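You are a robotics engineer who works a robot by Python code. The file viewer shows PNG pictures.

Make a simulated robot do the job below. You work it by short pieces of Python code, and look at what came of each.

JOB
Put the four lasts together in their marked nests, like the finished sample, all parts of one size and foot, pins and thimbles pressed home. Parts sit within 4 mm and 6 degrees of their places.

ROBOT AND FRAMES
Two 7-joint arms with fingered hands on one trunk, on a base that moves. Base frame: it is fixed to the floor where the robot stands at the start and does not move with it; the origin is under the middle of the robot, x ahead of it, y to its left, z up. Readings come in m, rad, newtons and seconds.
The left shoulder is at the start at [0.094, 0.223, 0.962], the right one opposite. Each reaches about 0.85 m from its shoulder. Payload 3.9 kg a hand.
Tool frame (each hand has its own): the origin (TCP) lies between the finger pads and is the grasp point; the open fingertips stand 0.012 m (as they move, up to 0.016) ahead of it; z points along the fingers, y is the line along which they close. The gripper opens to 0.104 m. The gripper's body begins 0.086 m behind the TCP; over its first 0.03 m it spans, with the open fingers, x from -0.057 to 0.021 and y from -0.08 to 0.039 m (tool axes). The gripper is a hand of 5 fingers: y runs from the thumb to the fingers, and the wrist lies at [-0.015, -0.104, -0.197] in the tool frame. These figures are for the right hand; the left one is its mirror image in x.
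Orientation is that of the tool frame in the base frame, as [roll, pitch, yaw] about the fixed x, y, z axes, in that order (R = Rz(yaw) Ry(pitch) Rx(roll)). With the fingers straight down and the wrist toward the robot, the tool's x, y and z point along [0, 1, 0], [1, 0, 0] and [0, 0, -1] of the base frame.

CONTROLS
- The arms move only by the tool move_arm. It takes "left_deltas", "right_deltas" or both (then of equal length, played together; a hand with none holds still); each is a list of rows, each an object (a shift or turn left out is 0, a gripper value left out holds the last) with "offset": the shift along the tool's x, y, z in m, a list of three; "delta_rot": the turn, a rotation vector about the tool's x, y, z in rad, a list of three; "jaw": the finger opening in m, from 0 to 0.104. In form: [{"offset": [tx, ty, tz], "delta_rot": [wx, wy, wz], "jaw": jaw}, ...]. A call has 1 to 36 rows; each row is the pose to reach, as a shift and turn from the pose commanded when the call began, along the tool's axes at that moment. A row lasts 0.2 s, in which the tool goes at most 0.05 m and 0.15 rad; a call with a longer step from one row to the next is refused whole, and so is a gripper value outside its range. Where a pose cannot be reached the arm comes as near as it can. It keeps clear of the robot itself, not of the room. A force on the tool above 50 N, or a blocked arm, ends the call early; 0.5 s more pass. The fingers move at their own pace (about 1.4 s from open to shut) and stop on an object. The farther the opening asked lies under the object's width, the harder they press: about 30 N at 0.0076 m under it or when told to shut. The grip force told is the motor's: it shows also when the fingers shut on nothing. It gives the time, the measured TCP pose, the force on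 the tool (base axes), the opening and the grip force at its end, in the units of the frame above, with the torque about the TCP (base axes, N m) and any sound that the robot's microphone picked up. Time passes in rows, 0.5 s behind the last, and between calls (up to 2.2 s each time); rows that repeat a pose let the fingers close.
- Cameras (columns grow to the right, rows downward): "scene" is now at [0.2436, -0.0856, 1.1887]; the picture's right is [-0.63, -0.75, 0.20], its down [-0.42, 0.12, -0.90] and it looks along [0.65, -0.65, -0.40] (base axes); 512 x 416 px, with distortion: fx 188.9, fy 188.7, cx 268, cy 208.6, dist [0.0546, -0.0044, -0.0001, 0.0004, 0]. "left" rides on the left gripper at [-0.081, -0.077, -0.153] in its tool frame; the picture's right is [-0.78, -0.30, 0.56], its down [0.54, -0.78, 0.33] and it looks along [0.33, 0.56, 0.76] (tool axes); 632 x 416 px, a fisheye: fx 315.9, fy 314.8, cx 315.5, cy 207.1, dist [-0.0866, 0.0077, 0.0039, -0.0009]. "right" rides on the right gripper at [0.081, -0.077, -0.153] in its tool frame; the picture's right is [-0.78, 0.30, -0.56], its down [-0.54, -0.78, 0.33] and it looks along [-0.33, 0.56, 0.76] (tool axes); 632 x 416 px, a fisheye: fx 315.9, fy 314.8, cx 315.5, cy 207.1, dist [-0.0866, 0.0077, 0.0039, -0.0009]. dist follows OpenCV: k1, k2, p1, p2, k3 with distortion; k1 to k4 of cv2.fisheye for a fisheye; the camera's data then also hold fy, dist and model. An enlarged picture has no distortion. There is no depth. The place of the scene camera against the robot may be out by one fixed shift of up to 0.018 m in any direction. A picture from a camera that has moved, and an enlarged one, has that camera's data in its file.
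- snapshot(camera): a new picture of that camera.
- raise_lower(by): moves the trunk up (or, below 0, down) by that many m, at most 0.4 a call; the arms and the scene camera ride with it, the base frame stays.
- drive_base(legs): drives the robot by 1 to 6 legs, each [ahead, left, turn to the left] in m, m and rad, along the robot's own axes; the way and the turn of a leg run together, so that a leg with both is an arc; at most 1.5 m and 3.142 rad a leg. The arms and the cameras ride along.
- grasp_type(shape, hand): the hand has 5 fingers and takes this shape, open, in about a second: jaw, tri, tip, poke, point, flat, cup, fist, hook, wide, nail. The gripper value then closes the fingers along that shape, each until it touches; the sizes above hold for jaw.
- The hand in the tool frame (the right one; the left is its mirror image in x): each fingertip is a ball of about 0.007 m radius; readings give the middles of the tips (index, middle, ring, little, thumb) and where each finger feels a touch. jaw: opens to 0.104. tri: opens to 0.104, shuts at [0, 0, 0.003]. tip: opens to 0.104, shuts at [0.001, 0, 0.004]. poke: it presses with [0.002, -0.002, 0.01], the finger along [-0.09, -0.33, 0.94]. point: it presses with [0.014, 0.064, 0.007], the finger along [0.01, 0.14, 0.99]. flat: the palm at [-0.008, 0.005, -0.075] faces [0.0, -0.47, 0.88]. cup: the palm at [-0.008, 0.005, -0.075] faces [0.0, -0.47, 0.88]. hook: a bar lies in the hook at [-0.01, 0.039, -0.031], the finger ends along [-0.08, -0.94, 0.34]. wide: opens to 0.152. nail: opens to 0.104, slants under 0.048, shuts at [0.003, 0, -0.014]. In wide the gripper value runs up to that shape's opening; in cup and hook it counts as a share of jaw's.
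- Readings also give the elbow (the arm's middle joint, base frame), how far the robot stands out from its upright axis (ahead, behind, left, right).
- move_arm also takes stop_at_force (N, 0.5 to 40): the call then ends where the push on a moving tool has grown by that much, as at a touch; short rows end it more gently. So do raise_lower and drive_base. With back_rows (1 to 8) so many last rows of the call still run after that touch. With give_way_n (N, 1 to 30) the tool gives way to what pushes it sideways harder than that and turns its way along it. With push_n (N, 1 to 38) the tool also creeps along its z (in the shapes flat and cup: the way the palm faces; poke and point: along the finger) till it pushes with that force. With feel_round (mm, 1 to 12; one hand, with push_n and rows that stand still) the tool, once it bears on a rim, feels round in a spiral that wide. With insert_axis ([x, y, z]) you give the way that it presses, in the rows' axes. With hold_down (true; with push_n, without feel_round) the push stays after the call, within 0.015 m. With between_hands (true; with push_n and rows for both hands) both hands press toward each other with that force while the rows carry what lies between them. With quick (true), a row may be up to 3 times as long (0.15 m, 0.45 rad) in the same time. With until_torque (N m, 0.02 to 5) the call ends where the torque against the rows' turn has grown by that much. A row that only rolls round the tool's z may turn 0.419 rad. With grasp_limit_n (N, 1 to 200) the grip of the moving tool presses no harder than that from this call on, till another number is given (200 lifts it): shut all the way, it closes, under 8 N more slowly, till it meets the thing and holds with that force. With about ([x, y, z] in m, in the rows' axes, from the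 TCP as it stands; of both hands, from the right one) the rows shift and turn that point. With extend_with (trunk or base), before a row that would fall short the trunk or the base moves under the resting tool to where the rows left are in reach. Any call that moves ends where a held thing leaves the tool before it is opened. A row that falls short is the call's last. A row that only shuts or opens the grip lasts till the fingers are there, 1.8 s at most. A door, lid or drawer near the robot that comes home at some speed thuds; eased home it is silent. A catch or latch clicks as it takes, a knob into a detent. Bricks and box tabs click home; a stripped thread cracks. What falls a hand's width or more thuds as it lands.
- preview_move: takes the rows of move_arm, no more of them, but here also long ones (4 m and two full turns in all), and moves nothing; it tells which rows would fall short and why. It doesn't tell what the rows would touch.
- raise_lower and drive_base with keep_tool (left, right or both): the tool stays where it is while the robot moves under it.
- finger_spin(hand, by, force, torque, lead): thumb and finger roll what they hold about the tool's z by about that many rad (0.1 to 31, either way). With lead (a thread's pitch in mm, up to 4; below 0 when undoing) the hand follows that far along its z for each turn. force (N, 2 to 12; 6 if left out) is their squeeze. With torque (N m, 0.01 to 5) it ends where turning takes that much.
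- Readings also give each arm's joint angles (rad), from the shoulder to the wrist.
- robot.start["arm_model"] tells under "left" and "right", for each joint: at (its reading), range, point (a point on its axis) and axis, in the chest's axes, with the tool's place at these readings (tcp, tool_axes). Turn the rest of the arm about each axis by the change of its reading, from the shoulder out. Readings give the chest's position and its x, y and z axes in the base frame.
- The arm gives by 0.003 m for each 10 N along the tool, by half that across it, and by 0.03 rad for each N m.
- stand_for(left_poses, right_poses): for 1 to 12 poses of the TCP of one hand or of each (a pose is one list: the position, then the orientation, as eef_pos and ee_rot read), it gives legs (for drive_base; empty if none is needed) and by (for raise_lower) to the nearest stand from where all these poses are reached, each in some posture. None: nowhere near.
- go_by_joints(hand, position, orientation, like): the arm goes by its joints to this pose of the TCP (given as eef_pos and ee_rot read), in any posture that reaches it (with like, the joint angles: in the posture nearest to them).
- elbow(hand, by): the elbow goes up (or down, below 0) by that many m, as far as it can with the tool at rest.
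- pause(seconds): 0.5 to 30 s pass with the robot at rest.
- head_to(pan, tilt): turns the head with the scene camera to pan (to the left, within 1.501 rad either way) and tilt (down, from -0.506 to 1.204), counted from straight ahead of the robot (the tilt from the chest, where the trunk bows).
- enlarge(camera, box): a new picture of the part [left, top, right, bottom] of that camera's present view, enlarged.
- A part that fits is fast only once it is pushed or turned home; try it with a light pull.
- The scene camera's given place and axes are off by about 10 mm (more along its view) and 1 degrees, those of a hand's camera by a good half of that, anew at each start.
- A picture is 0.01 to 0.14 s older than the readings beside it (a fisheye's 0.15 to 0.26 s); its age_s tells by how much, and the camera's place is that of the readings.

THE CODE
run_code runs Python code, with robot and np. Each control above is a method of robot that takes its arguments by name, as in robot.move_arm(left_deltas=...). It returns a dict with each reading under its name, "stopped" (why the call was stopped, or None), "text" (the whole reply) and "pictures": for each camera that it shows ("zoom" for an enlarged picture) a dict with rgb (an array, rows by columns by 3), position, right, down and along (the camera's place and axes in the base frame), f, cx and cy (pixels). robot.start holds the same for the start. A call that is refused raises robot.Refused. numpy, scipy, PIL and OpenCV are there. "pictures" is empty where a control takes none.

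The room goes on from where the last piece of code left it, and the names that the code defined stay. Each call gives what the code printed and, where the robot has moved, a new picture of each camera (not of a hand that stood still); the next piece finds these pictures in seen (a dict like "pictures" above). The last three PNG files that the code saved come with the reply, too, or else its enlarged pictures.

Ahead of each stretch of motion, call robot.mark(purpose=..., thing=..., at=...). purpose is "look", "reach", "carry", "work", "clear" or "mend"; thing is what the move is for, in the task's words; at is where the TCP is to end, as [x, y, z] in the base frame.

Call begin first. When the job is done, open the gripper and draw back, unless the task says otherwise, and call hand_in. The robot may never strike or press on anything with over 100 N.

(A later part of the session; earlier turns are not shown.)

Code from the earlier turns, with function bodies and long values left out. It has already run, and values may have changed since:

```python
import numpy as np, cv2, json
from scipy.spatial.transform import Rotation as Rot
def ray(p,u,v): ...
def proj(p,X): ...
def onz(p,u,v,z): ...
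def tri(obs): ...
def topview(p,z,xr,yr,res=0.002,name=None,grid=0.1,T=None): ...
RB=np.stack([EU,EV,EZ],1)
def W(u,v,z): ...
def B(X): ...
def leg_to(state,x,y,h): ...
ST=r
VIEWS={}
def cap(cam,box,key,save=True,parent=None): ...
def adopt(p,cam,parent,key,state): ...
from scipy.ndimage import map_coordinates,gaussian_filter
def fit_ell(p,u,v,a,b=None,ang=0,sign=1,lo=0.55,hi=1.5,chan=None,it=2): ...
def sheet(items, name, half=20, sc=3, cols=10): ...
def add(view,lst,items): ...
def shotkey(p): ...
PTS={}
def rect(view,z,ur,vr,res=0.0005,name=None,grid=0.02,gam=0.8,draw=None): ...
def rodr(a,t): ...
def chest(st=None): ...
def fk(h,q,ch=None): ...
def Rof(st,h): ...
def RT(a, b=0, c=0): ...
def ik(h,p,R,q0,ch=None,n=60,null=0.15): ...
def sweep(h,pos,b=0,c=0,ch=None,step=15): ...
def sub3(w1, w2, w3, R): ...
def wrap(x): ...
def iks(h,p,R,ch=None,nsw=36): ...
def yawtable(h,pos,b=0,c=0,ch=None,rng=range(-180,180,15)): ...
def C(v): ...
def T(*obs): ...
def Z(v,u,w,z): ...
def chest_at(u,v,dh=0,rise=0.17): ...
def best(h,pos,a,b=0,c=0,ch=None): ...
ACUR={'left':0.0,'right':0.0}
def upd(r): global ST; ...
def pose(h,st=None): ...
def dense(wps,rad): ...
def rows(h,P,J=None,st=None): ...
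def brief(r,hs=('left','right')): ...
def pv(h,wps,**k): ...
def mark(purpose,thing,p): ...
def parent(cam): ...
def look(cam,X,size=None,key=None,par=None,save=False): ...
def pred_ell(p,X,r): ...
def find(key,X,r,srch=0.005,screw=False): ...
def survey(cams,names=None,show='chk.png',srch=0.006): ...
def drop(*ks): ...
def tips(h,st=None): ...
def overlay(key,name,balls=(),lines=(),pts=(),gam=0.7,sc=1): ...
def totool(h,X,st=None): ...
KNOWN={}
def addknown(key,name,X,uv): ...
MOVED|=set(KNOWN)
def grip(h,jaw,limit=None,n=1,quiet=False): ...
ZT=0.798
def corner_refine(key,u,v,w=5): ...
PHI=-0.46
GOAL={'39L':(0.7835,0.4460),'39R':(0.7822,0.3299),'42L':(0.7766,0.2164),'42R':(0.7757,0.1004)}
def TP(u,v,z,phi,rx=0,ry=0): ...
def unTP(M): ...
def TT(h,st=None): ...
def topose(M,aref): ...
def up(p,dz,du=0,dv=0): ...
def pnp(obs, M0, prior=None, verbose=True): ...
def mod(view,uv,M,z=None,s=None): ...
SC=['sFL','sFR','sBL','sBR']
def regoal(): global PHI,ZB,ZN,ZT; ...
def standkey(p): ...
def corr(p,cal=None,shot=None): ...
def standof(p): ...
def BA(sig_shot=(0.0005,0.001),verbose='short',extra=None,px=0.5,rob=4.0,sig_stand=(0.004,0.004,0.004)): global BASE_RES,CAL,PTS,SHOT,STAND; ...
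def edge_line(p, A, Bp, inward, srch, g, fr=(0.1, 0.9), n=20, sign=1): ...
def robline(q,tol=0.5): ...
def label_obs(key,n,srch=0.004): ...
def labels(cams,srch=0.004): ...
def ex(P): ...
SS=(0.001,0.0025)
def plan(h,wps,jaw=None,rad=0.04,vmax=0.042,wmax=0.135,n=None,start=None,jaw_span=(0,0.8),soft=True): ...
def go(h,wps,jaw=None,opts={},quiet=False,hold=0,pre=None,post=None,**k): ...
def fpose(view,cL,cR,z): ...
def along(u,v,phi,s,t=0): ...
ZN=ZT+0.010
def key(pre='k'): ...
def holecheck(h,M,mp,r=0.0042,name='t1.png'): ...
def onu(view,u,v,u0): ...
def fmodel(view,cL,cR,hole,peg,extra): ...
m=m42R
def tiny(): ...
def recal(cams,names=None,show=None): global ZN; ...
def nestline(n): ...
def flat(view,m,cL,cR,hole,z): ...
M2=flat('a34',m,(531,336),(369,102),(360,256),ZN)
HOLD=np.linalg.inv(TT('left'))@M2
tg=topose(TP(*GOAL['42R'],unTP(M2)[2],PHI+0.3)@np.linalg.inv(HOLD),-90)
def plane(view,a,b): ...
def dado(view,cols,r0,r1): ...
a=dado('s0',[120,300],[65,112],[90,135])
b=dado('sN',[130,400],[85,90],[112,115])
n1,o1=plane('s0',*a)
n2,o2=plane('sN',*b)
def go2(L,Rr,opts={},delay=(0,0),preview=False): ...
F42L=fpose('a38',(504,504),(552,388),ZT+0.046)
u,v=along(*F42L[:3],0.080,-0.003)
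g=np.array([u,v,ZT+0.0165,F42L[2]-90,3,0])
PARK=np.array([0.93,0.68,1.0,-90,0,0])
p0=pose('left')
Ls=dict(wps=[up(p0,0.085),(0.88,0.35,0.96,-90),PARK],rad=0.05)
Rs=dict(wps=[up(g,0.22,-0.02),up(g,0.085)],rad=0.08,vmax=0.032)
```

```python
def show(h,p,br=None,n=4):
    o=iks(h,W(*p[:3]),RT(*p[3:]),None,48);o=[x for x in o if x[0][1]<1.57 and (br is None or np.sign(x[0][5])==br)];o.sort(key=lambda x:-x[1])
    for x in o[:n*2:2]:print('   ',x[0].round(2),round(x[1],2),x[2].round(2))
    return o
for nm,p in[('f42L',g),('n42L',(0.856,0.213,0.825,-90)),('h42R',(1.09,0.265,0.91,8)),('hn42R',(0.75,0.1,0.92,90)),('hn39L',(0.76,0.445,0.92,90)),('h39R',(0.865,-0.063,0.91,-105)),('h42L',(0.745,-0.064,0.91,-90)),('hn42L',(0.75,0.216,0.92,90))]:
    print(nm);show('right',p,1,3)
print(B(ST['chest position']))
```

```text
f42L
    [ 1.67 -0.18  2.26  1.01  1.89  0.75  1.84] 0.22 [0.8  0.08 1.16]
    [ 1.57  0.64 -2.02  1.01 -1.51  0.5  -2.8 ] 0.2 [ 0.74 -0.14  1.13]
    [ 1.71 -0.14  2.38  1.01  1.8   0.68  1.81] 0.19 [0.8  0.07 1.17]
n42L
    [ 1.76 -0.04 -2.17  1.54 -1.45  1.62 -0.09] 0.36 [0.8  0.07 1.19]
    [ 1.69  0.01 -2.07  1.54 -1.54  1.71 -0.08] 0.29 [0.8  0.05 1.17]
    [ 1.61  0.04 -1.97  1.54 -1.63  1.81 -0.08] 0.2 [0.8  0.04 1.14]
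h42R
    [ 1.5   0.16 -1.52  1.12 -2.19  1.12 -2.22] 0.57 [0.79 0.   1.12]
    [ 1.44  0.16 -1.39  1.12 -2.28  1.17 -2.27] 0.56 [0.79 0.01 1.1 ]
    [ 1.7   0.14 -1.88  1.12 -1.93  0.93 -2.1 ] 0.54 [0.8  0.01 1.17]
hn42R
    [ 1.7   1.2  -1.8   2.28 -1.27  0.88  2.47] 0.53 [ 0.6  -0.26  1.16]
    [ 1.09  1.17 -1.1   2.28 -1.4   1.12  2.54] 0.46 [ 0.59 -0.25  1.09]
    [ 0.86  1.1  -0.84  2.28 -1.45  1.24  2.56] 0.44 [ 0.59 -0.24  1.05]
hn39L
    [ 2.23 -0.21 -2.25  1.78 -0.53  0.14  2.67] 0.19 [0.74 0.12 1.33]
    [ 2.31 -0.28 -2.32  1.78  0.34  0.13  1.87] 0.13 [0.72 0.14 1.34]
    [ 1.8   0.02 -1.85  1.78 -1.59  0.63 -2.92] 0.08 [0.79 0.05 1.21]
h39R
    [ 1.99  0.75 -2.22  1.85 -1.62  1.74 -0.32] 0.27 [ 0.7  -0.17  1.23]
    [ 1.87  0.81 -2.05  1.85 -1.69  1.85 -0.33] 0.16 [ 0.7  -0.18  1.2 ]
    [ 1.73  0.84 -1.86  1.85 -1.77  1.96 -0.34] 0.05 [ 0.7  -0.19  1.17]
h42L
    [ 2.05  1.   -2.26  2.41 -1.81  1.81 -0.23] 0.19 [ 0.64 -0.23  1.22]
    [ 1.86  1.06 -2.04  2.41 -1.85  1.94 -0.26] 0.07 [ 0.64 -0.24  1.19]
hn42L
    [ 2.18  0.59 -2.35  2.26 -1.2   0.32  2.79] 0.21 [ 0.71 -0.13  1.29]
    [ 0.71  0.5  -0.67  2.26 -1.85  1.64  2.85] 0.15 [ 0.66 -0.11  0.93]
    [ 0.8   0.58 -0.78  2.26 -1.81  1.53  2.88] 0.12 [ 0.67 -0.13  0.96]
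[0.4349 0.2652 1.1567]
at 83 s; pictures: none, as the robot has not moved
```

```python
for nm,p in[('f42L',g),('n42L',(0.856,0.213,0.825,-90)),('h42R',(1.09,0.265,0.91,8)),('hn42R',(0.75,0.1,0.92,90)),('hn39L',(0.76,0.445,0.92,90)),('h39R',(0.865,-0.063,0.91,-105)),('h39R',(0.865,-0.063,0.91,75)),('h42L',(0.745,-0.064,0.91,-90)),('h42L',(0.745,-0.064,0.91,90)),('hn42L',(0.75,0.216,0.92,90)),('hn42L',(0.75,0.216,0.92,-90))]:
    print(nm,p[3]);show('right',p,-1,3)
print('+');show('right',(0.75,0.216,0.92,-90),1,3);show('right',(0.745,-0.064,0.91,90),1,3);show('right',(0.865,-0.063,0.91,75),1,3);show('right',(0.755,0.33,0.92,-90),1,3)
for x in iks('right',W(*g[:3]),RT(*g[3:]),None,36):
    if x[0][5]>0 and x[0][1]<1.57:print(x[0].round(2),x[2].round(2))
```

```text
f42L 6.389040615637171
    [ 1.26  0.67 -1.36  1.01  1.23 -0.76  0.28] 1.07 [ 0.72 -0.15  1.06]
    [ 1.34  0.68 -1.53  1.01  1.32 -0.7   0.31] 1.04 [ 0.72 -0.15  1.08]
    [ 1.06  0.59 -0.89  1.01  0.97 -0.94  0.16] 1.0 [ 0.71 -0.13  1.02]
n42L -90
    [ 2.01 -0.28 -2.52  1.54  2.07 -1.26  2.94] 0.05 [0.77 0.14 1.26]
h42R 8
    [ 1.5   0.16 -1.52  1.12  0.95 -1.12  0.92] 0.57 [0.79 0.   1.12]
    [ 1.44  0.16 -1.39  1.12  0.86 -1.17  0.87] 0.56 [0.79 0.01 1.1 ]
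    [ 1.37  0.14 -1.27  1.12  0.77 -1.23  0.82] 0.54 [0.79 0.01 1.08]
hn42R 90
    [ 1.38  1.2  -1.44  2.28  1.8  -1.   -0.63] 1.0 [ 0.6  -0.26  1.13]
    [ 1.7   1.2  -1.8   2.28  1.87 -0.88 -0.67] 0.77 [ 0.6  -0.26  1.16]
    [ 0.71  1.02 -0.64  2.28  1.64 -1.37 -0.57] 0.64 [ 0.59 -0.23  1.02]
hn39L 90
    [ 1.51  0.06 -1.58  1.78  1.35 -0.94  0.17] 0.46 [0.8  0.04 1.12]
    [ 1.61  0.06 -1.67  1.78  1.42 -0.84  0.19] 0.46 [0.8  0.04 1.15]
    [ 1.7   0.04 -1.76  1.78  1.48 -0.73  0.21] 0.44 [0.8  0.04 1.18]
h39R -105
    [ 1.99  0.75 -2.22  1.85  1.53 -1.74  2.82] 0.18 [ 0.7  -0.17  1.23]
    [ 1.87  0.81 -2.05  1.85  1.45 -1.85  2.82] 0.16 [ 0.7  -0.18  1.2 ]
    [ 1.73  0.84 -1.86  1.85  1.37 -1.96  2.8 ] 0.05 [ 0.7  -0.19  1.17]
h39R 75
    [ 1.3   1.3  -1.33  1.73  2.03 -1.14 -1.04] 0.84 [ 0.57 -0.27  1.13]
    [ 1.67  1.3  -1.77  1.73  2.13 -1.05 -1.1 ] 0.73 [ 0.57 -0.27  1.16]
    [ 0.67  1.11 -0.46  1.73  1.75 -1.43 -0.94] 0.58 [ 0.57 -0.25  1.04]
h42L -90
    [ 2.05  1.   -2.26  2.41  1.33 -1.81  2.91] 0.09 [ 0.64 -0.23  1.22]
    [ 2.2   0.92 -2.44  2.41  1.38 -1.69  2.94] 0.06 [ 0.65 -0.21  1.26]
h42L 90
    [-0.11  1.51  0.05  2.05  2.07 -1.24 -1.24] 0.77 [ 0.48 -0.28  1.13]
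    [-0.02  1.29  0.1   2.05  1.92 -1.45 -1.14] 0.56 [ 0.48 -0.27  1.07]
    [ 0.06  1.08  0.18  2.05  1.8  -1.67 -1.08] 0.34 [ 0.49 -0.25  1.  ]
hn42L 90
    [ 1.49  0.81 -1.56  2.26  1.55 -0.92 -0.18] 1.01 [ 0.7  -0.19  1.12]
    [ 1.17  0.77 -1.2   2.26  1.46 -1.16 -0.19] 0.84 [ 0.69 -0.18  1.05]
    [ 1.03  0.72 -1.04  2.26  1.42 -1.29 -0.21] 0.72 [ 0.68 -0.16  1.02]
hn42L -90
    [ 1.87  0.04 -1.9   1.96  1.85 -1.81 -2.89] 0.11 [0.79 0.04 1.23]
    [ 1.97  0.   -1.98  1.96  1.91 -1.7  -2.92] 0.08 [0.78 0.06 1.26]
    [ 2.48 -0.36 -2.38  1.96  2.39 -1.14  2.99] 0.01 [0.68 0.17 1.37]
+
    [ 2.06 -0.04 -2.06  1.96 -1.16  1.6   0.18] 0.36 [0.77 0.07 1.29]
    [ 1.97  0.   -1.98  1.96 -1.23  1.7   0.22] 0.3 [0.78 0.06 1.26]
    [ 1.87  0.04 -1.9   1.96 -1.29  1.81  0.25] 0.2 [0.79 0.04 1.23]
    [-0.11  1.51  0.05  2.05 -1.07  1.24  1.9 ] 0.77 [ 0.48 -0.28  1.13]
    [-0.02  1.29  0.1   2.05 -1.22  1.45  2.  ] 0.56 [ 0.48 -0.27  1.07]
    [ 0.06  1.08  0.18  2.05 -1.34  1.67  2.06] 0.34 [ 0.49 -0.25  1.  ]
    [ 1.3   1.3  -1.33  1.73 -1.12  1.14  2.1 ] 0.87 [ 0.57 -0.27  1.13]
    [ 1.    1.26 -0.95  1.73 -1.21  1.23  2.14] 0.77 [ 0.57 -0.27  1.1 ]
    [ 0.67  1.11 -0.46  1.73 -1.39  1.43  2.2 ] 0.58 [ 0.57 -0.25  1.04]
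    [ 1.83 -0.28 -1.85  1.56 -1.24  1.87  0.19] 0.12 [0.78 0.15 1.21]
    [ 2.   -0.34 -1.99  1.56 -1.08  1.7   0.11] 0.06 [0.76 0.17 1.26]
    [ 2.09 -0.38 -2.06  1.56 -0.99  1.62  0.06] 0.02 [0.74 0.18 1.28]
[ 0.87  0.26 -0.07  1.01 -2.73  1.2   2.94] [ 0.71 -0.04  0.95]
[ 0.87  0.18  0.08  1.01 -2.85  1.23  2.86] [ 0.72 -0.02  0.95]
[ 1.05 -0.18  0.87  1.01  2.83  1.23  2.4 ] [0.75 0.08 0.99]
[ 1.11 -0.23  1.03  1.01  2.71  1.2   2.31] [0.76 0.09 1.01]
[ 1.19 -0.26  1.21  1.01  2.59  1.15  2.23] [0.77 0.1  1.03]
[ 1.27 -0.28  1.38  1.01  2.47  1.1   2.15] [0.77 0.11 1.05]
[ 1.36 -0.29  1.56  1.01  2.35  1.04  2.07] [0.78 0.11 1.07]
[ 1.44 -0.28  1.74  1.01  2.24  0.98  2.  ] [0.78 0.11 1.09]
[ 1.52 -0.26  1.92  1.01  2.13  0.91  1.94] [0.79 0.11 1.12]
[ 1.6  -0.23  2.09  1.01  2.01  0.83  1.89] [0.79 0.1  1.14]
[ 1.67 -0.18  2.26  1.01  1.89  0.75  1.84] [0.8  0.08 1.16]
[ 1.73 -0.13  2.42  1.01  1.77  0.66  1.81] [0.8  0.07 1.17]
[ 1.72  0.55 -2.41  1.01 -1.1   0.33 -2.91] [ 0.75 -0.12  1.17]
[ 1.65  0.6  -2.22  1.01 -1.33  0.42 -2.83] [ 0.75 -0.13  1.15]
[ 1.57  0.64 -2.02  1.01 -1.51  0.5  -2.8 ] [ 0.74 -0.14  1.13]
[ 1.47  0.67 -1.8   1.01 -1.66  0.59 -2.8 ] [ 0.73 -0.15  1.11]
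[ 1.37  0.68 -1.58  1.01 -1.79  0.68 -2.82] [ 0.73 -0.15  1.09]
[ 1.26  0.67 -1.36  1.01 -1.91  0.76 -2.86] [ 0.72 -0.15  1.06]
[ 1.16  0.65 -1.15  1.01 -2.03  0.84 -2.91] [ 0.71 -0.14  1.04]
[ 1.08  0.61 -0.94  1.01 -2.15  0.92 -2.97] [ 0.71 -0.13  1.02]
at 83 s; pictures: none, as the robot has not moved
```

```python
def jpath(h,q0,q1,n=11):
    out=[]
    for t in np.linspace(0,1,n):
        p,R,P,A=fk(h,np.array(q0)*(1-t)+np.array(q1)*t);out.append(np.r_[B(p),B(P[3]),B(P[5]),np.degrees(np.arccos(-R[2,2]))])
    return np.array(out).round(2)
P1=np.array([0.84,-0.15,1.10,6,3,0])
for x in iks('right',W(*P1[:3]),RT(*P1[3:]),None,36):
    if x[0][5]>0:print(x[0].round(2),x[2].round(2))
pv('right',[up(pose('right'),0.09,-0.02),P1]);
P2=np.array([1.02,-0.05,1.03,6,3,0])
print()
for x in iks('right',W(*P2[:3]),RT(*P2[3:]),None,36):
    if x[0][5]>0 and x[0][1]<1.57:print(x[0].round(2),x[2].round(2))
```

```text
[ 0.62  1.52 -0.05  1.98 -1.56  1.43 -2.81] [ 0.49 -0.28  1.15]
[ 0.62  1.38  0.05  1.98 -1.65  1.58 -2.81] [ 0.51 -0.28  1.11]
[ 0.66  1.24  0.11  1.98 -1.74  1.73 -2.83] [ 0.54 -0.27  1.08]
[ 0.72  1.1   0.17  1.98 -1.84  1.88 -2.87] [ 0.57 -0.25  1.05]
[ 1.87 -0.27  1.34  1.98  1.88  1.94  1.46] [0.78 0.11 1.24]
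[ 2.01 -0.29  1.48  1.98  1.78  1.8   1.42] [0.77 0.12 1.28]
[ 2.16 -0.3   1.63  1.98  1.69  1.65  1.39] [0.75 0.12 1.32]
[ 2.3  -0.28  1.77  1.98  1.6   1.5   1.38] [0.72 0.11 1.35]
[ 2.44 -0.24  1.91  1.98  1.51  1.35  1.38] [0.7  0.1  1.39]
[ 2.57 -0.19  2.04  1.98  1.42  1.2   1.4 ] [0.67 0.08 1.41]
[ 2.69 -0.11  2.17  1.98  1.32  1.05  1.44] [0.64 0.06 1.44]
[ 2.81 -0.03  2.28  1.98  1.2   0.9   1.49] [0.61 0.04 1.45]
[2.91 0.07 2.38 1.98 1.05 0.77 1.58] [0.58 0.01 1.46]
[ 0.16  2.48 -0.37  1.98 -0.47  0.51  2.83] [ 0.46 -0.16  1.41]
[ 0.33  2.08 -0.18  1.98 -1.14  0.85 -2.95] [ 0.44 -0.24  1.31]
[ 0.38  1.94 -0.13  1.98 -1.27  0.99 -2.88] [ 0.45 -0.26  1.27]
[ 0.43  1.8  -0.07  1.98 -1.38  1.13 -2.84] [ 0.46 -0.28  1.23]
[ 0.46  1.66  0.01  1.98 -1.47  1.28 -2.82] [ 0.47 -0.28  1.19]
13 rows: every row is in reach
right fingertips at the last pose, as now bent (base frame): [[0.51, -0.75, 1.096], [0.499, -0.763, 1.094], [0.488, -0.776, 1.097], [0.476, -0.787, 1.115], [0.417, -0.677, 1.096]]

[ 1.55  0.99 -1.24  1.58 -1.85  1.23 -2.66] [ 0.66 -0.22  1.15]
[ 1.36  0.94 -0.96  1.58 -1.96  1.35 -2.71] [ 0.67 -0.21  1.11]
[ 1.22  0.86 -0.72  1.58 -2.07  1.47 -2.76] [ 0.68 -0.2   1.08]
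[ 1.12  0.76 -0.52  1.58 -2.18  1.58 -2.83] [ 0.69 -0.18  1.05]
[ 1.05  0.65 -0.35  1.58 -2.3   1.68 -2.91] [ 0.7  -0.15  1.03]
[ 1.02  0.54 -0.2   1.58 -2.44  1.77 -3.  ] [ 0.71 -0.13  1.01]
[ 1.22 -0.24  0.71  1.58  2.71  1.9   2.39] [0.77 0.1  1.04]
[ 1.3  -0.32  0.87  1.58  2.56  1.83  2.27] [0.77 0.13 1.07]
[ 1.41 -0.39  1.03  1.58  2.42  1.76  2.16] [0.78 0.15 1.1 ]
[ 2.16 -0.39  2.13  1.58  1.73  1.09  1.8 ] [0.74 0.15 1.3 ]
[ 2.27 -0.32  2.29  1.58  1.62  0.96  1.79] [0.73 0.13 1.33]
[ 2.35 -0.23  2.44  1.58  1.5   0.83  1.79] [0.72 0.1  1.36]
[ 2.33  0.87 -2.4   1.58 -1.38  0.72 -2.63] [ 0.65 -0.2   1.29]
[ 2.18  0.95 -2.15  1.58 -1.52  0.85 -2.61] [ 0.65 -0.22  1.25]
[ 1.99  1.   -1.87  1.58 -1.63  0.98 -2.61] [ 0.65 -0.22  1.22]
[ 1.77  1.01 -1.56  1.58 -1.74  1.11 -2.63] [ 0.65 -0.23  1.18]
at 83 s; pictures: scene
```

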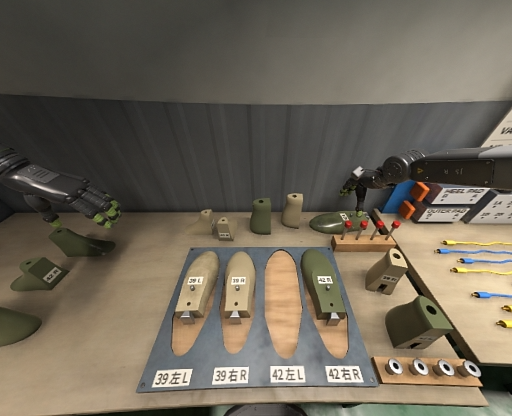

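```python
recal(['right','left'],show='chk.png')
cap('right',[10,20,190,200],'a39',save=False);cap('right',[130,330,260,416],'a40',save=False);cap('right',[140,190,370,360],'a41',save=False)
mark('mend','right arm posture for forepart 42L',P1)
r=go('right',[up(pose('right'),0.09,-0.02),P1],rad=0.07,soft=False)
q=r['right_joint angles'];QT=[1.55,0.99,-1.24,1.58,-1.85,1.23,-2.66]
print(jpath('right',q,QT))
```

```text
GOAL {'39L': array([0.7835, 0.4457]), '39R': array([0.7821, 0.3297]), '42L': array([0.7763, 0.2164]), '42R': array([0.7752, 0.1005])} PHI -0.54 dz -0.0006 scale 0.9986906821215965
20 obs; shots [array([-1.4, -0.8,  0.9, -0.5,  2. , -0.3]), array([ 1.6,  1.1,  0.4, -0.1, -0.7,  0.2])]
t 86.0 stopped: None
  right [ 0.8382 -0.152   1.1002  6.2171  3.2659 -0.034 ] F [-0.9  0.5  0.9] T [-0.04  0.04 -0.01] w 0.1037 gf 0.1 q [0.202, 1.583, 0.335, 1.976, -1.511, 1.374, -2.812] el [ 0.48 -0.29  1.16]
  > right joints allow a turn about the tool's z of: [6.283, -0.175]
  err [-0.0018 -0.002   0.0002  0.2171  0.2659 -0.034 ] 11 rows
[[ 0.84 -0.15  1.1   0.48 -0.29  1.17  0.74 -0.19  1.3   3.23]
 [ 0.85 -0.16  1.09  0.49 -0.29  1.15  0.75 -0.2   1.28  6.73]
 [ 0.86 -0.16  1.07  0.5  -0.29  1.13  0.76 -0.21  1.26  9.82]
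 [ 0.88 -0.16  1.05  0.51 -0.28  1.12  0.78 -0.21  1.24 12.32]
 [ 0.9  -0.15  1.04  0.53 -0.28  1.1   0.8  -0.21  1.23 14.07]
 [ 0.92 -0.13  1.03  0.55 -0.27  1.1   0.82 -0.2   1.22 14.92]
 [ 0.94 -0.11  1.02  0.57 -0.27  1.1   0.84 -0.18  1.21 14.79]
 [ 0.96 -0.09  1.02  0.6  -0.26  1.1   0.86 -0.16  1.21 13.57]
 [ 0.98 -0.08  1.02  0.62 -0.25  1.11  0.88 -0.14  1.21 11.24]
 [ 1.   -0.06  1.02  0.64 -0.24  1.12  0.9  -0.11  1.21  7.79]
 [ 1.02 -0.05  1.03  0.66 -0.23  1.14  0.92 -0.09  1.22  3.3 ]]
at 86 s; pictures: scene, right, chk.png
```

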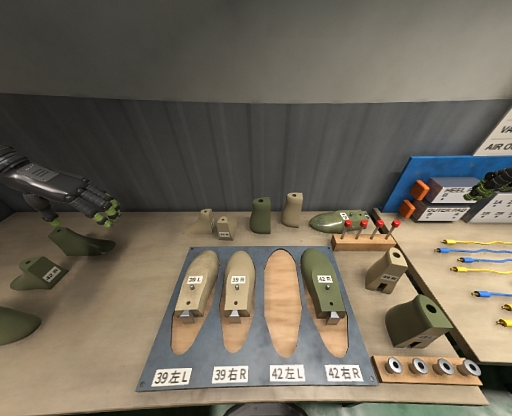

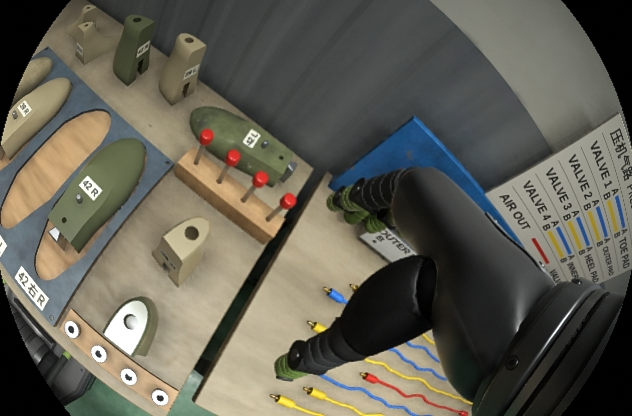

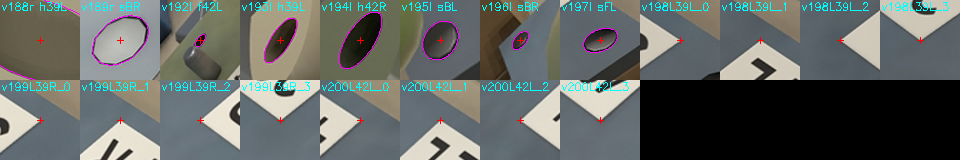

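```python
def gbj(h,p,like):
    R=RT(*p[3:6]);r=robot.go_by_joints(hand=h,position=[float(x) for x in W(*p[:3])],orientation=[float(x) for x in Rot.from_matrix(R).as_euler('xyz')],like=[float(x) for x in like])
    ACUR[h]=p[3];upd(r);brief(r,(h,));return r
mark('reach','forepart 42L',g)
r=gbj('right',P2,QT)
pv('right',[up(g,0.12),g]);
n42=np.array([0.856,0.213,0.825,-90.5,3,0])
pv('right',[up(g,0.12),g,up(g,0.14),(1.0,0.08,0.975,-35,3),up(n42,0.12),n42],rad=0.01);
```

```text
t 89.2 stopped: None
  right [ 1.0211 -0.0496  1.0287  6.2171  2.8648  0.0913] F [-0.3  0.1  0.2] T [-0.04 -0.    0.02] w 0.1037 gf 0.0 q [1.513, 0.983, -1.185, 1.581, -1.874, 1.26, -2.665] el [ 0.66 -0.22  1.14]
10 rows: every row is in reach
right fingertips at the last pose, as now bent (base frame): [[0.775, -0.871, 0.812], [0.765, -0.884, 0.81], [0.754, -0.897, 0.813], [0.742, -0.908, 0.831], [0.683, -0.799, 0.813]]
28 rows: every row is in reach
right fingertips at the last pose, as now bent (base frame): [[0.702, -0.524, 0.824], [0.689, -0.512, 0.822], [0.678, -0.499, 0.825], [0.668, -0.486, 0.843], [0.784, -0.441, 0.825]]
at 89 s; pictures: scene, right
```

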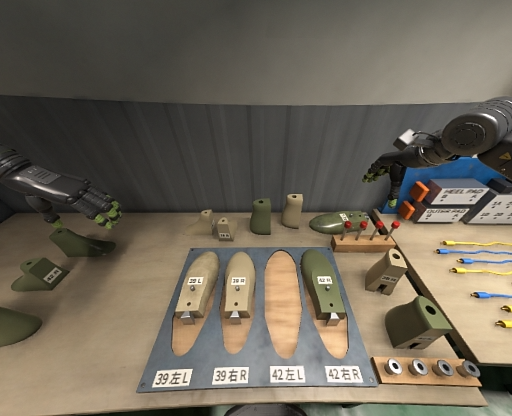

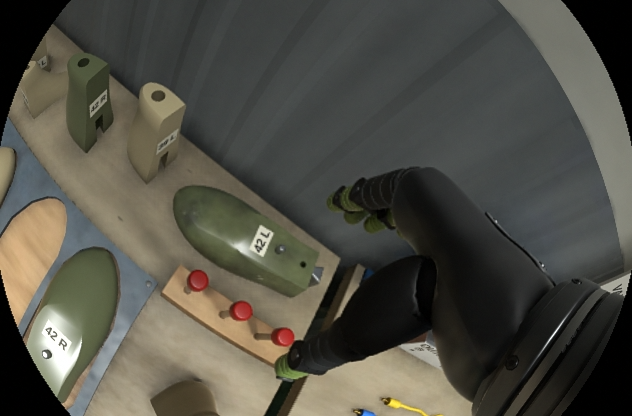

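```python
recal(['right'],show=None)
tp=tips('right')
look('right',tp[0],size=100,key='a42');overlay('a42','t1.png',tp)
look('scene',(tp[0]+tp[4])/2,size=60,key='a43');overlay('a43','t2.png',tp,sc=2)
cap('right',[165,170,335,320],'a44')
```

```text
GOAL {'39L': array([0.7836, 0.4457]), '39R': array([0.7821, 0.3298]), '42L': array([0.7763, 0.2164]), '42R': array([0.7753, 0.1006])} PHI -0.55 dz -0.0007 scale 0.9987850675393415
4 obs; shots [array([-0.6,  0.4,  0.1,  1.7,  1.4, -0.6])]
at 89 s; pictures: t1.png, t2.png, a44.png
```

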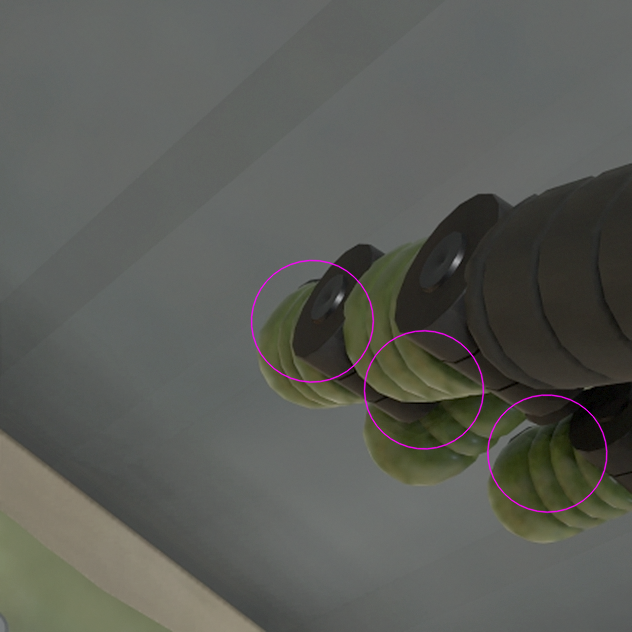

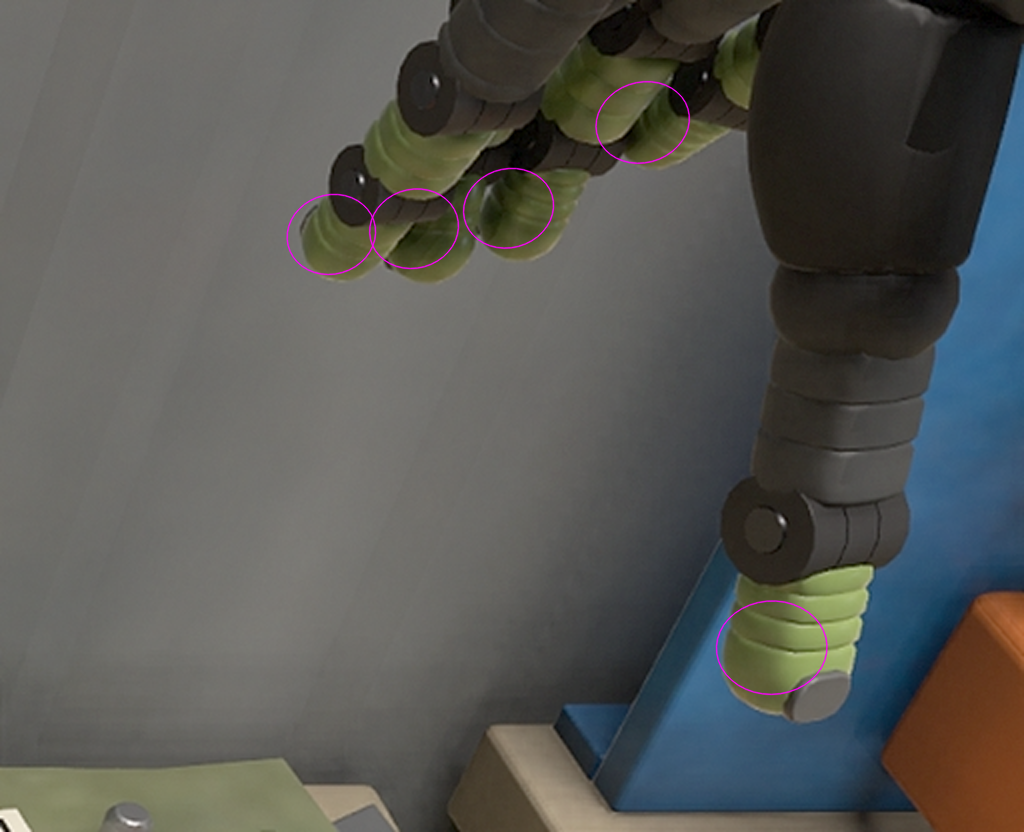

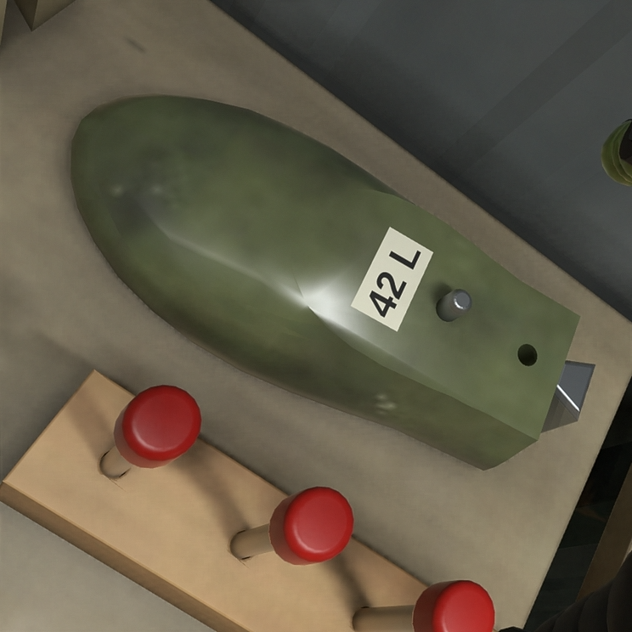

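```python
pa=proj(C('a42'),tp);ps=proj(C('a43'),tp)
for i,(da,ds) in enumerate([((7,25),(5,3)),((2,35),(6,6)),((2,30),(6,5))]):
    addknown('a42','k_r%d'%i,tp[i],tuple(pa[i]+da));addknown('a43','k_r%d'%i,tp[i],tuple(ps[i]+ds))
MOVED|=set(KNOWN)
BA(extra=ex,sig_shot=SS);regoal();ZN=ZT+0.010
print([np.round((PTS[n]-KNOWN[n])@RB*1000,1) for n in KNOWN])
F42L=fpose('a44',(539,436),(579,317),ZT+0.046);print(F42L,B(PTS['f42L']),ZT)
M1=TP(F42L[0],F42L[1],ZT,F42L[2])
m42L={'hole':mod('a44',fit_ell(VIEWS['a44'],527,355,10,11),M1,z=0.046),'cR':mod('a44',(579,317),M1,z=0.046),'cL':mod('a44',(539,436),M1,z=0.046),'peg':mod('a44',(462,298),M1,z=0.060)}
for nm,uv in(('lab0',(397,331)),('lab1',(433,252)),('lab2',(390,227)),('lab3',(351,306))):m42L[nm]=mod('a44',uv,M1,z=0.0462)
print(m42L)
for uv in[(487,469),(400,430),(300,395),(220,357),(150,305)]:print('L',mod('a44',uv,M1,z=0.005))
print('pin heads',[Z('a44',*uv,0.916) for uv in[(163,420),(318,521)]])
```

```text
cost 92.0 n 369 median 0.25 8e-05
scene [-0.0046  0.0001  0.0231 -0.013   0.0163 -0.003 ] [0.0024 0.0053 0.0026 0.0011 0.0014 0.0012]
left [-0.0059  0.0017 -0.0008  0.0001 -0.0088  0.0001] [0.0007 0.0006 0.001  0.0012 0.0011 0.0013]
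right [-0.0004 -0.0085 -0.0012  0.0128 -0.0067 -0.0017] [0.0008 0.0007 0.0011 0.0014 0.0014 0.0014]
shift [ 0.0025 -0.0024 -0.0062] stands {0: array([-0.0027, -0.0012, -0.0004]), 1: array([-0.0005,  0.0001, -0.0001])}
outliers [('v172', 'sBR', 9.5)]
GOAL {'39L': array([0.7839, 0.446 ]), '39R': array([0.7826, 0.3301]), '42L': array([0.777 , 0.2168]), '42R': array([0.7761, 0.101 ])} PHI -0.45 dz 0.0003 scale 0.998352481529572
[array([-0.4, -0.5, -0. ]), array([-0.1, -0.3,  0.4]), array([-0.4, -1.2,  0.1]), array([-1.4, -1.4, -0.6]), array([-1.1, -1.1, -0.3])]
(np.float64(1.115827064739496), np.float64(-0.1168397268618902), np.float64(96.58132280322947), np.float64(0.05368725082003099)) [ 1.1143 -0.1007  0.8445] 0.7982871445928101
{'hole': array([ 0.0163, -0.0005,  0.046 ]), 'cR': array([-0.    , -0.0268,  0.046 ]), 'cL': array([0.    , 0.0268, 0.046 ]), 'peg': array([ 0.0545, -0.0011,  0.06  ]), 'lab0': array([0.0687, 0.0171, 0.0462]), 'lab1': array([ 0.0686, -0.0188,  0.0462]), 'lab2': array([ 0.0882, -0.0188,  0.0462]), 'lab3': array([0.0884, 0.0172, 0.0462])}
L [-0.0009  0.0342  0.005 ]
L [0.0403 0.0363 0.005 ]
L [0.083 0.042 0.005]
L [0.1166 0.0429 0.005 ]
L [0.1481 0.0375 0.005 ]
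pin heads [array([1.0035, 0.0041, 0.916 ]), array([ 1.003, -0.044,  0.916])]
at 89 s; pictures: none, as the robot has not moved
```

```python
drop('v172')
ex2=ex
def ex(P): return ex2(P)+[(P['sFR'][2]-0.8172)/0.0015]
BA(extra=ex,sig_shot=SS,verbose=False);regoal();ZN=ZT+0.010
u,v=along(*F42L[:3],0.080,-0.0028);g=np.array([u-0.0003,v-0.0005,ZT+0.0160,96.3-90,3,0]);print(g)
r=go('right',[up(g,0.17,-0.005),up(g,0.045)],rad=0.06,vmax=0.035)
print(B(tips('right')))
cap('right',[150,170,420,416],'a45');look('scene',W(1.08,-0.04,0.87),size=80,key='a46',save=True)
```

```text
GOAL {'39L': array([0.7837, 0.4461]), '39R': array([0.7824, 0.3302]), '42L': array([0.7768, 0.2169]), '42R': array([0.776 , 0.1011])} PHI -0.45 dz 0.001 scale 0.9982600235059238
[ 1.1091 -0.0375  0.815   6.3     3.      0.    ]
t 91.3 stopped: None
  right [ 1.1089 -0.0391  0.8618  6.0452  2.9794 -0.0913] F [-0.4 -0.3  0.3] T [ 0.04 -0.01 -0.01] w 0.1037 gf 0.0 q [1.29, 0.707, -1.264, 1.11, -1.974, 0.897, -2.824] el [ 0.72 -0.16  1.07]
  > right joints allow a turn about the tool's z of: [1.571, 0.0]
  err [-0.0002 -0.0016  0.0018 -0.2548 -0.0206 -0.0913] 10 rows
[[ 1.1657 -0.0268  0.8588]
 [ 1.169  -0.0435  0.8577]
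 [ 1.1706 -0.0601  0.8609]
 [ 1.1707 -0.0774  0.8781]
 [ 1.0503 -0.0461  0.8593]]
at 91 s; pictures: scene, right, a45.png, a46.png
```

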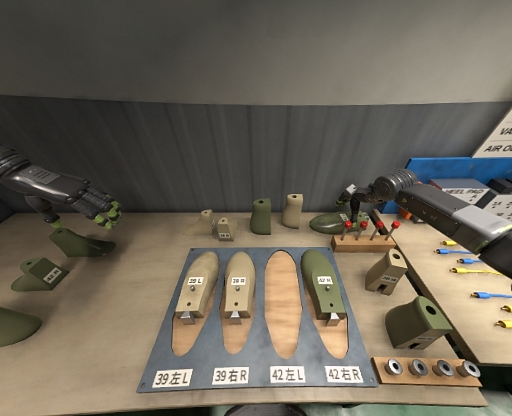

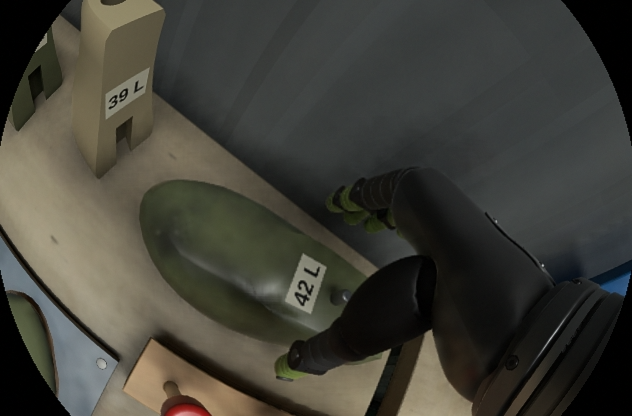

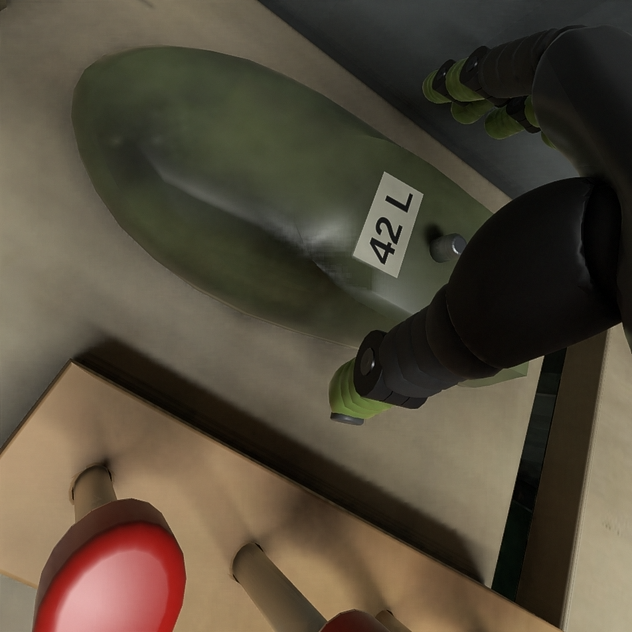

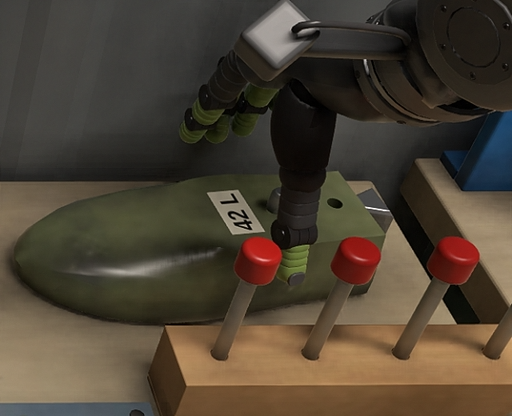

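```python
r=go('right',[up(g,-0.001)],vmax=0.005,soft=False,opts={'stop_at_force':4})
cap('right',[130,150,380,400],'a47',save=False)
MOVED.add('f42L')
if not r['stopped']:
    r=grip('right',0.0,limit=200);print(B(tips('right')))
    cap('right',[130,150,380,400],'a48')
    mark('carry','forepart 42L',n42)
    r=go('right',[up(pose('right'),0.015)],vmax=0.006,soft=False,hold=1)
    cap('right',[130,150,380,400],'a49')
```

```text
t 94.1 stopped: None
  right [ 1.109  -0.0367  0.8125  6.0452  2.9794 -0.0233] F [ 0.5 -0.1  0. ] T [ 0.01  0.02 -0.04] w 0.1037 gf 0.1 q [1.222, 0.668, -1.278, 1.037, -1.984, 0.803, -2.847] el [ 0.71 -0.15  1.06]
  > right joints allow a turn about the tool's z of: [1.571, 0.0]
  err [-0.0001  0.0008 -0.0015 -0.2548 -0.0206 -0.0233] 12 rows
t 95.4 stopped: None
  right [ 1.109  -0.037   0.8125  5.9879  3.0367 -0.0233] F [-0.7 -0.6  1. ] T [ 0.03  0.05 -0.03] w 0.0788 gf 30.0 q [1.222, 0.668, -1.278, 1.037, -1.986, 0.803, -2.847] el [ 0.71 -0.15  1.06]
  > left_mean force: [-0.05, 0.03, 0.01]
  > right_mean force: [0.23, -0.43, 0.21]
  > right_touch: [[0.0071, 0.0427, 0.0042], [-0.0094, 0.0406, 0.0038], [-0.0269, 0.039, -0.0004], [-0.0441, 0.0306, -0.0312], [-0.0002, -0.0435, 0.0023]]
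  > right joints allow a turn about the tool's z of: [1.571, 0.0]
  tips [[0.006, 0.0466, 0.0037], [-0.0106, 0.0467, 0.004], [-0.0268, 0.0446, -0.0002], [-0.0421, 0.0447, -0.0131], [0.0005, -0.0475, 0.0033]]
[[ 1.1547 -0.026   0.8091]
 [ 1.1565 -0.0424  0.808 ]
 [ 1.1562 -0.059   0.8113]
 [ 1.1579 -0.0748  0.8234]
 [ 1.0617 -0.0413  0.8092]]
t 97.1 stopped: None
  right [ 1.1094 -0.0368  0.8264  6.1025  2.8075 -0.034 ] F [ 0.8  0.4 -4.6] T [-0.08 -0.02  0.04] w 0.0793 gf 29.7 q [1.241, 0.682, -1.276, 1.063, -1.984, 0.827, -2.838] el [ 0.71 -0.16  1.06]
  > right_touch: [[0.0066, 0.0423, 0.0045], [-0.0101, 0.0411, 0.0044], [-0.0268, 0.0395, -0.0004], [-0.0438, 0.0317, -0.0287], [-0.0002, -0.043, 0.0028]]
  > right joints allow a turn about the tool's z of: [1.571, 0.0]
  err [ 0.0004  0.0002 -0.0011  0.1146 -0.2292 -0.0106] 6 rows
at 97 s; pictures: scene, right, a48.png, a49.png
```

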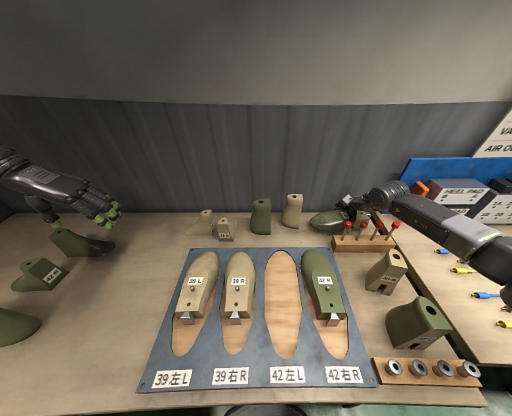

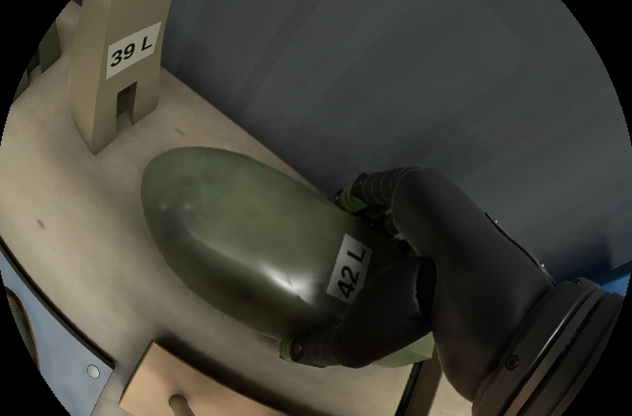

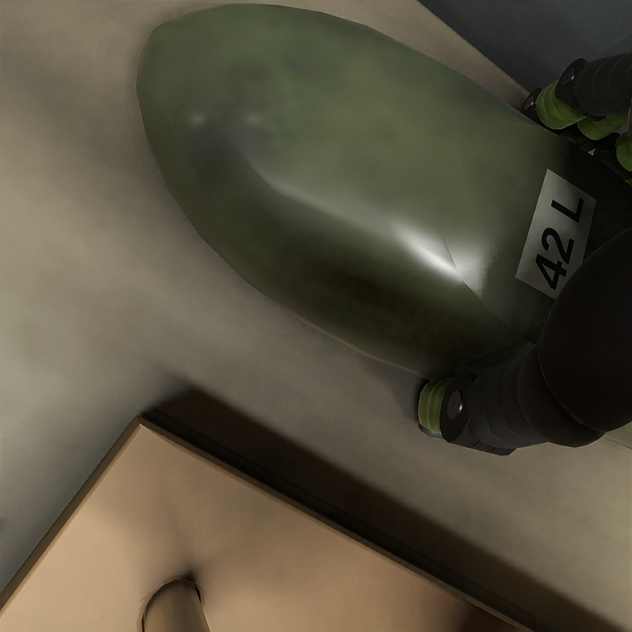

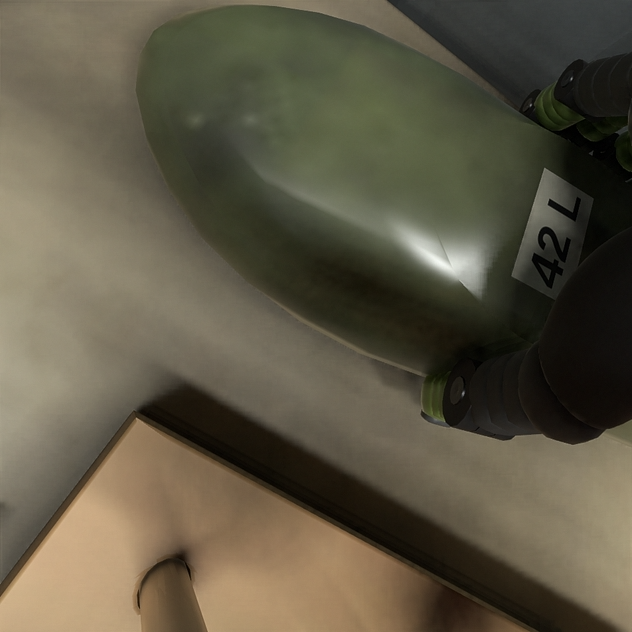

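```python
HOLD=np.linalg.inv(TT('right',VIEWS['a48']['state']))@TP(F42L[0],F42L[1],ZT,96.3)
tg=topose(TP(*GOAL['42L'],ZN,PHI)@np.linalg.inv(HOLD),-90);print(tg)
p0=pose('right')
wp=[up(p0,0.145),(0.99,0.07,0.975,-35,3),up(tg,0.125),up(tg,0.042)]
t=pv('right',wp,rad=0.04,vmax=0.028,wmax=0.11)
if 'every row' in t['text']:
    r=go('right',wp,rad=0.04,vmax=0.028,wmax=0.11)
    X=(TT('right')@HOLD@[0.02,0,0.04,1])[:3]
    look('scene',X,size=80,key='a50',save=True);look('left',X,size=70,key='a51',save=True);cap('right',[130,150,380,400],'a52')
```

```text
[  0.857    0.2142   0.8225 -90.7621   3.0367  -0.0233]
27 rows: every row is in reach
right fingertips at the last pose, as now bent (base frame): [[0.709, -0.516, 0.865], [0.698, -0.503, 0.864], [0.689, -0.49, 0.867], [0.678, -0.478, 0.879], [0.775, -0.449, 0.866]]
t 102.7 stopped: None
  right [  0.8546   0.2144   0.8693 -90.4982   2.6929   0.5496] F [-0.2  0.1 -5. ] T [0.02 0.08 0.01] w 0.079 gf 30.0 q [1.782, 0.038, -2.012, 1.637, -1.497, 1.763, -0.019] el [0.79 0.04 1.2 ]
  > right_touch: [[0.0068, 0.042, 0.0034], [-0.0098, 0.0413, 0.0039], [-0.0275, 0.0392, 0.0002], [-0.0429, 0.0312, -0.0274], [-0.0016, -0.0439, 0.0031]]
  > right joints allow a turn about the tool's z of: [3.316, -2.618]
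  err [-0.0023  0.0002  0.0048  0.2639 -0.3438  0.573 ] 27 rows
at 103 s; pictures: scene, right, a50.png, a51.png, a52.png
```

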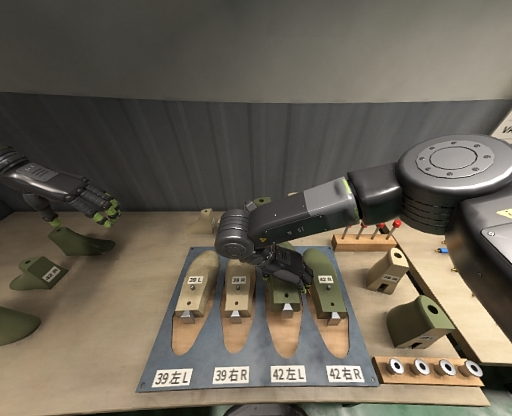

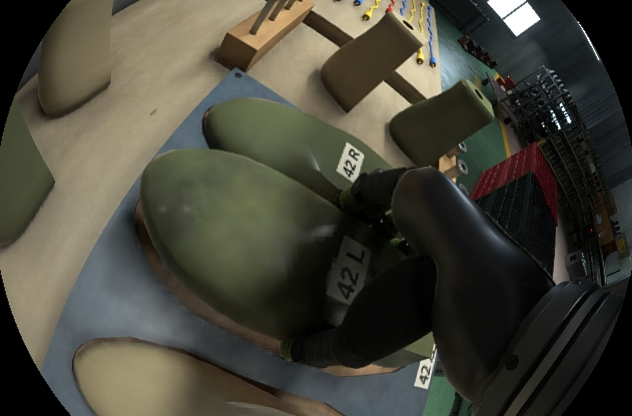

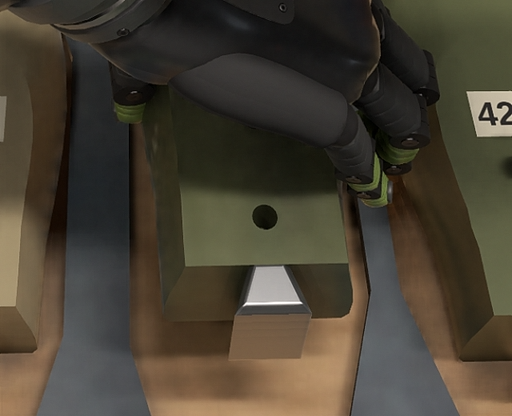

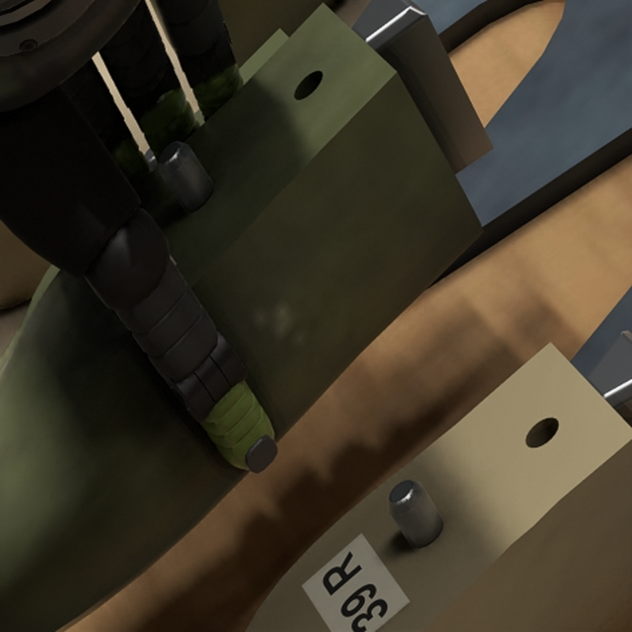

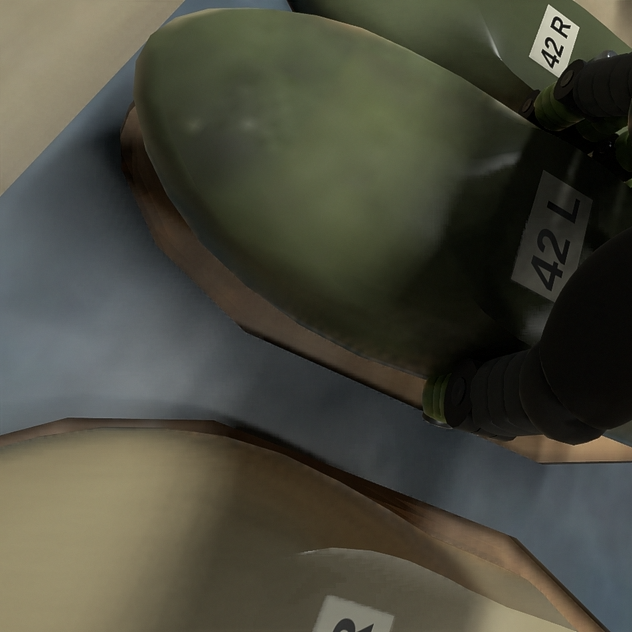

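```python
recal(['left','scene','right'],names=SC+['h39R','h42L','h42R','h39L'])
m=m42L;m['cL']=np.array([0,0.0277,0.046]);m['cR']=np.array([0,-0.0277,0.046]);m['hole']=np.array([0.0163,-0.0007,0.046]);m['peg']=np.array([0.0538,-0.0008,0.06]);m['bL']=np.array([0,0.0342,0.004])
ob=[('a50',fit_ell(VIEWS['a50'],265,216,12,12),m['hole']),('a50',(348,264),m['cR']),('a50',(185,265),m['cL']),
('a51',fit_ell(VIEWS['a51'],309,85,17,9,-45),m['hole']),('a51',(324,4),m['cR']),('a51',(395,69),m['cL']),('a51',(171,152),m['peg']),
('a52',(543,170),m['lab2']),('a52',(511,277),m['lab3'])]
print(unTP(TT('right')@HOLD))
M2=pnp(ob,TT('right')@HOLD)
M2b=pnp(ob[:-2],TT('right')@HOLD)
print(GOAL['42L'],PHI,ZN);tiny()
```

```text
GOAL {'39L': array([0.7833, 0.4463]), '39R': array([0.782 , 0.3304]), '42L': array([0.7764, 0.2171]), '42R': array([0.7754, 0.1013])} PHI -0.47 dz 0.0012 scale 0.9982584827664829
28 obs; shots [array([ 0.2, -0.6,  0.1,  0.2, -0.7, -0.4]), array([ 0. ,  0.2,  0.2, -0.1, -0.2,  0.2]), array([ 1.4, -0.3,  0.9, -2.2,  0.8,  0.4])]
[ 0.7744  0.2168  0.8563 -0.1558  0.5742  0.3405]
pose [ 0.7743  0.2169  0.8564 -0.2633  1.1346  1.7738] res mm [0.5 0.7 0.9 0.3 0.1 0.1 0.3 0.2 0.2] sd [0.0003 0.0005 0.0002 0.0076 0.0057 0.0043]
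pose [ 0.7746  0.2169  0.8563 -0.1186  1.0724  1.3064] res mm [0.5 0.7 0.7 0.3 0.1 0.  0.1] sd [0.0004 0.0005 0.0003 0.0082 0.0076 0.007 ]
(0.7763547564451062, 0.21709597663297753) -0.47102458761540555 0.8092246173059583
at 103 s; pictures: nil.png
```

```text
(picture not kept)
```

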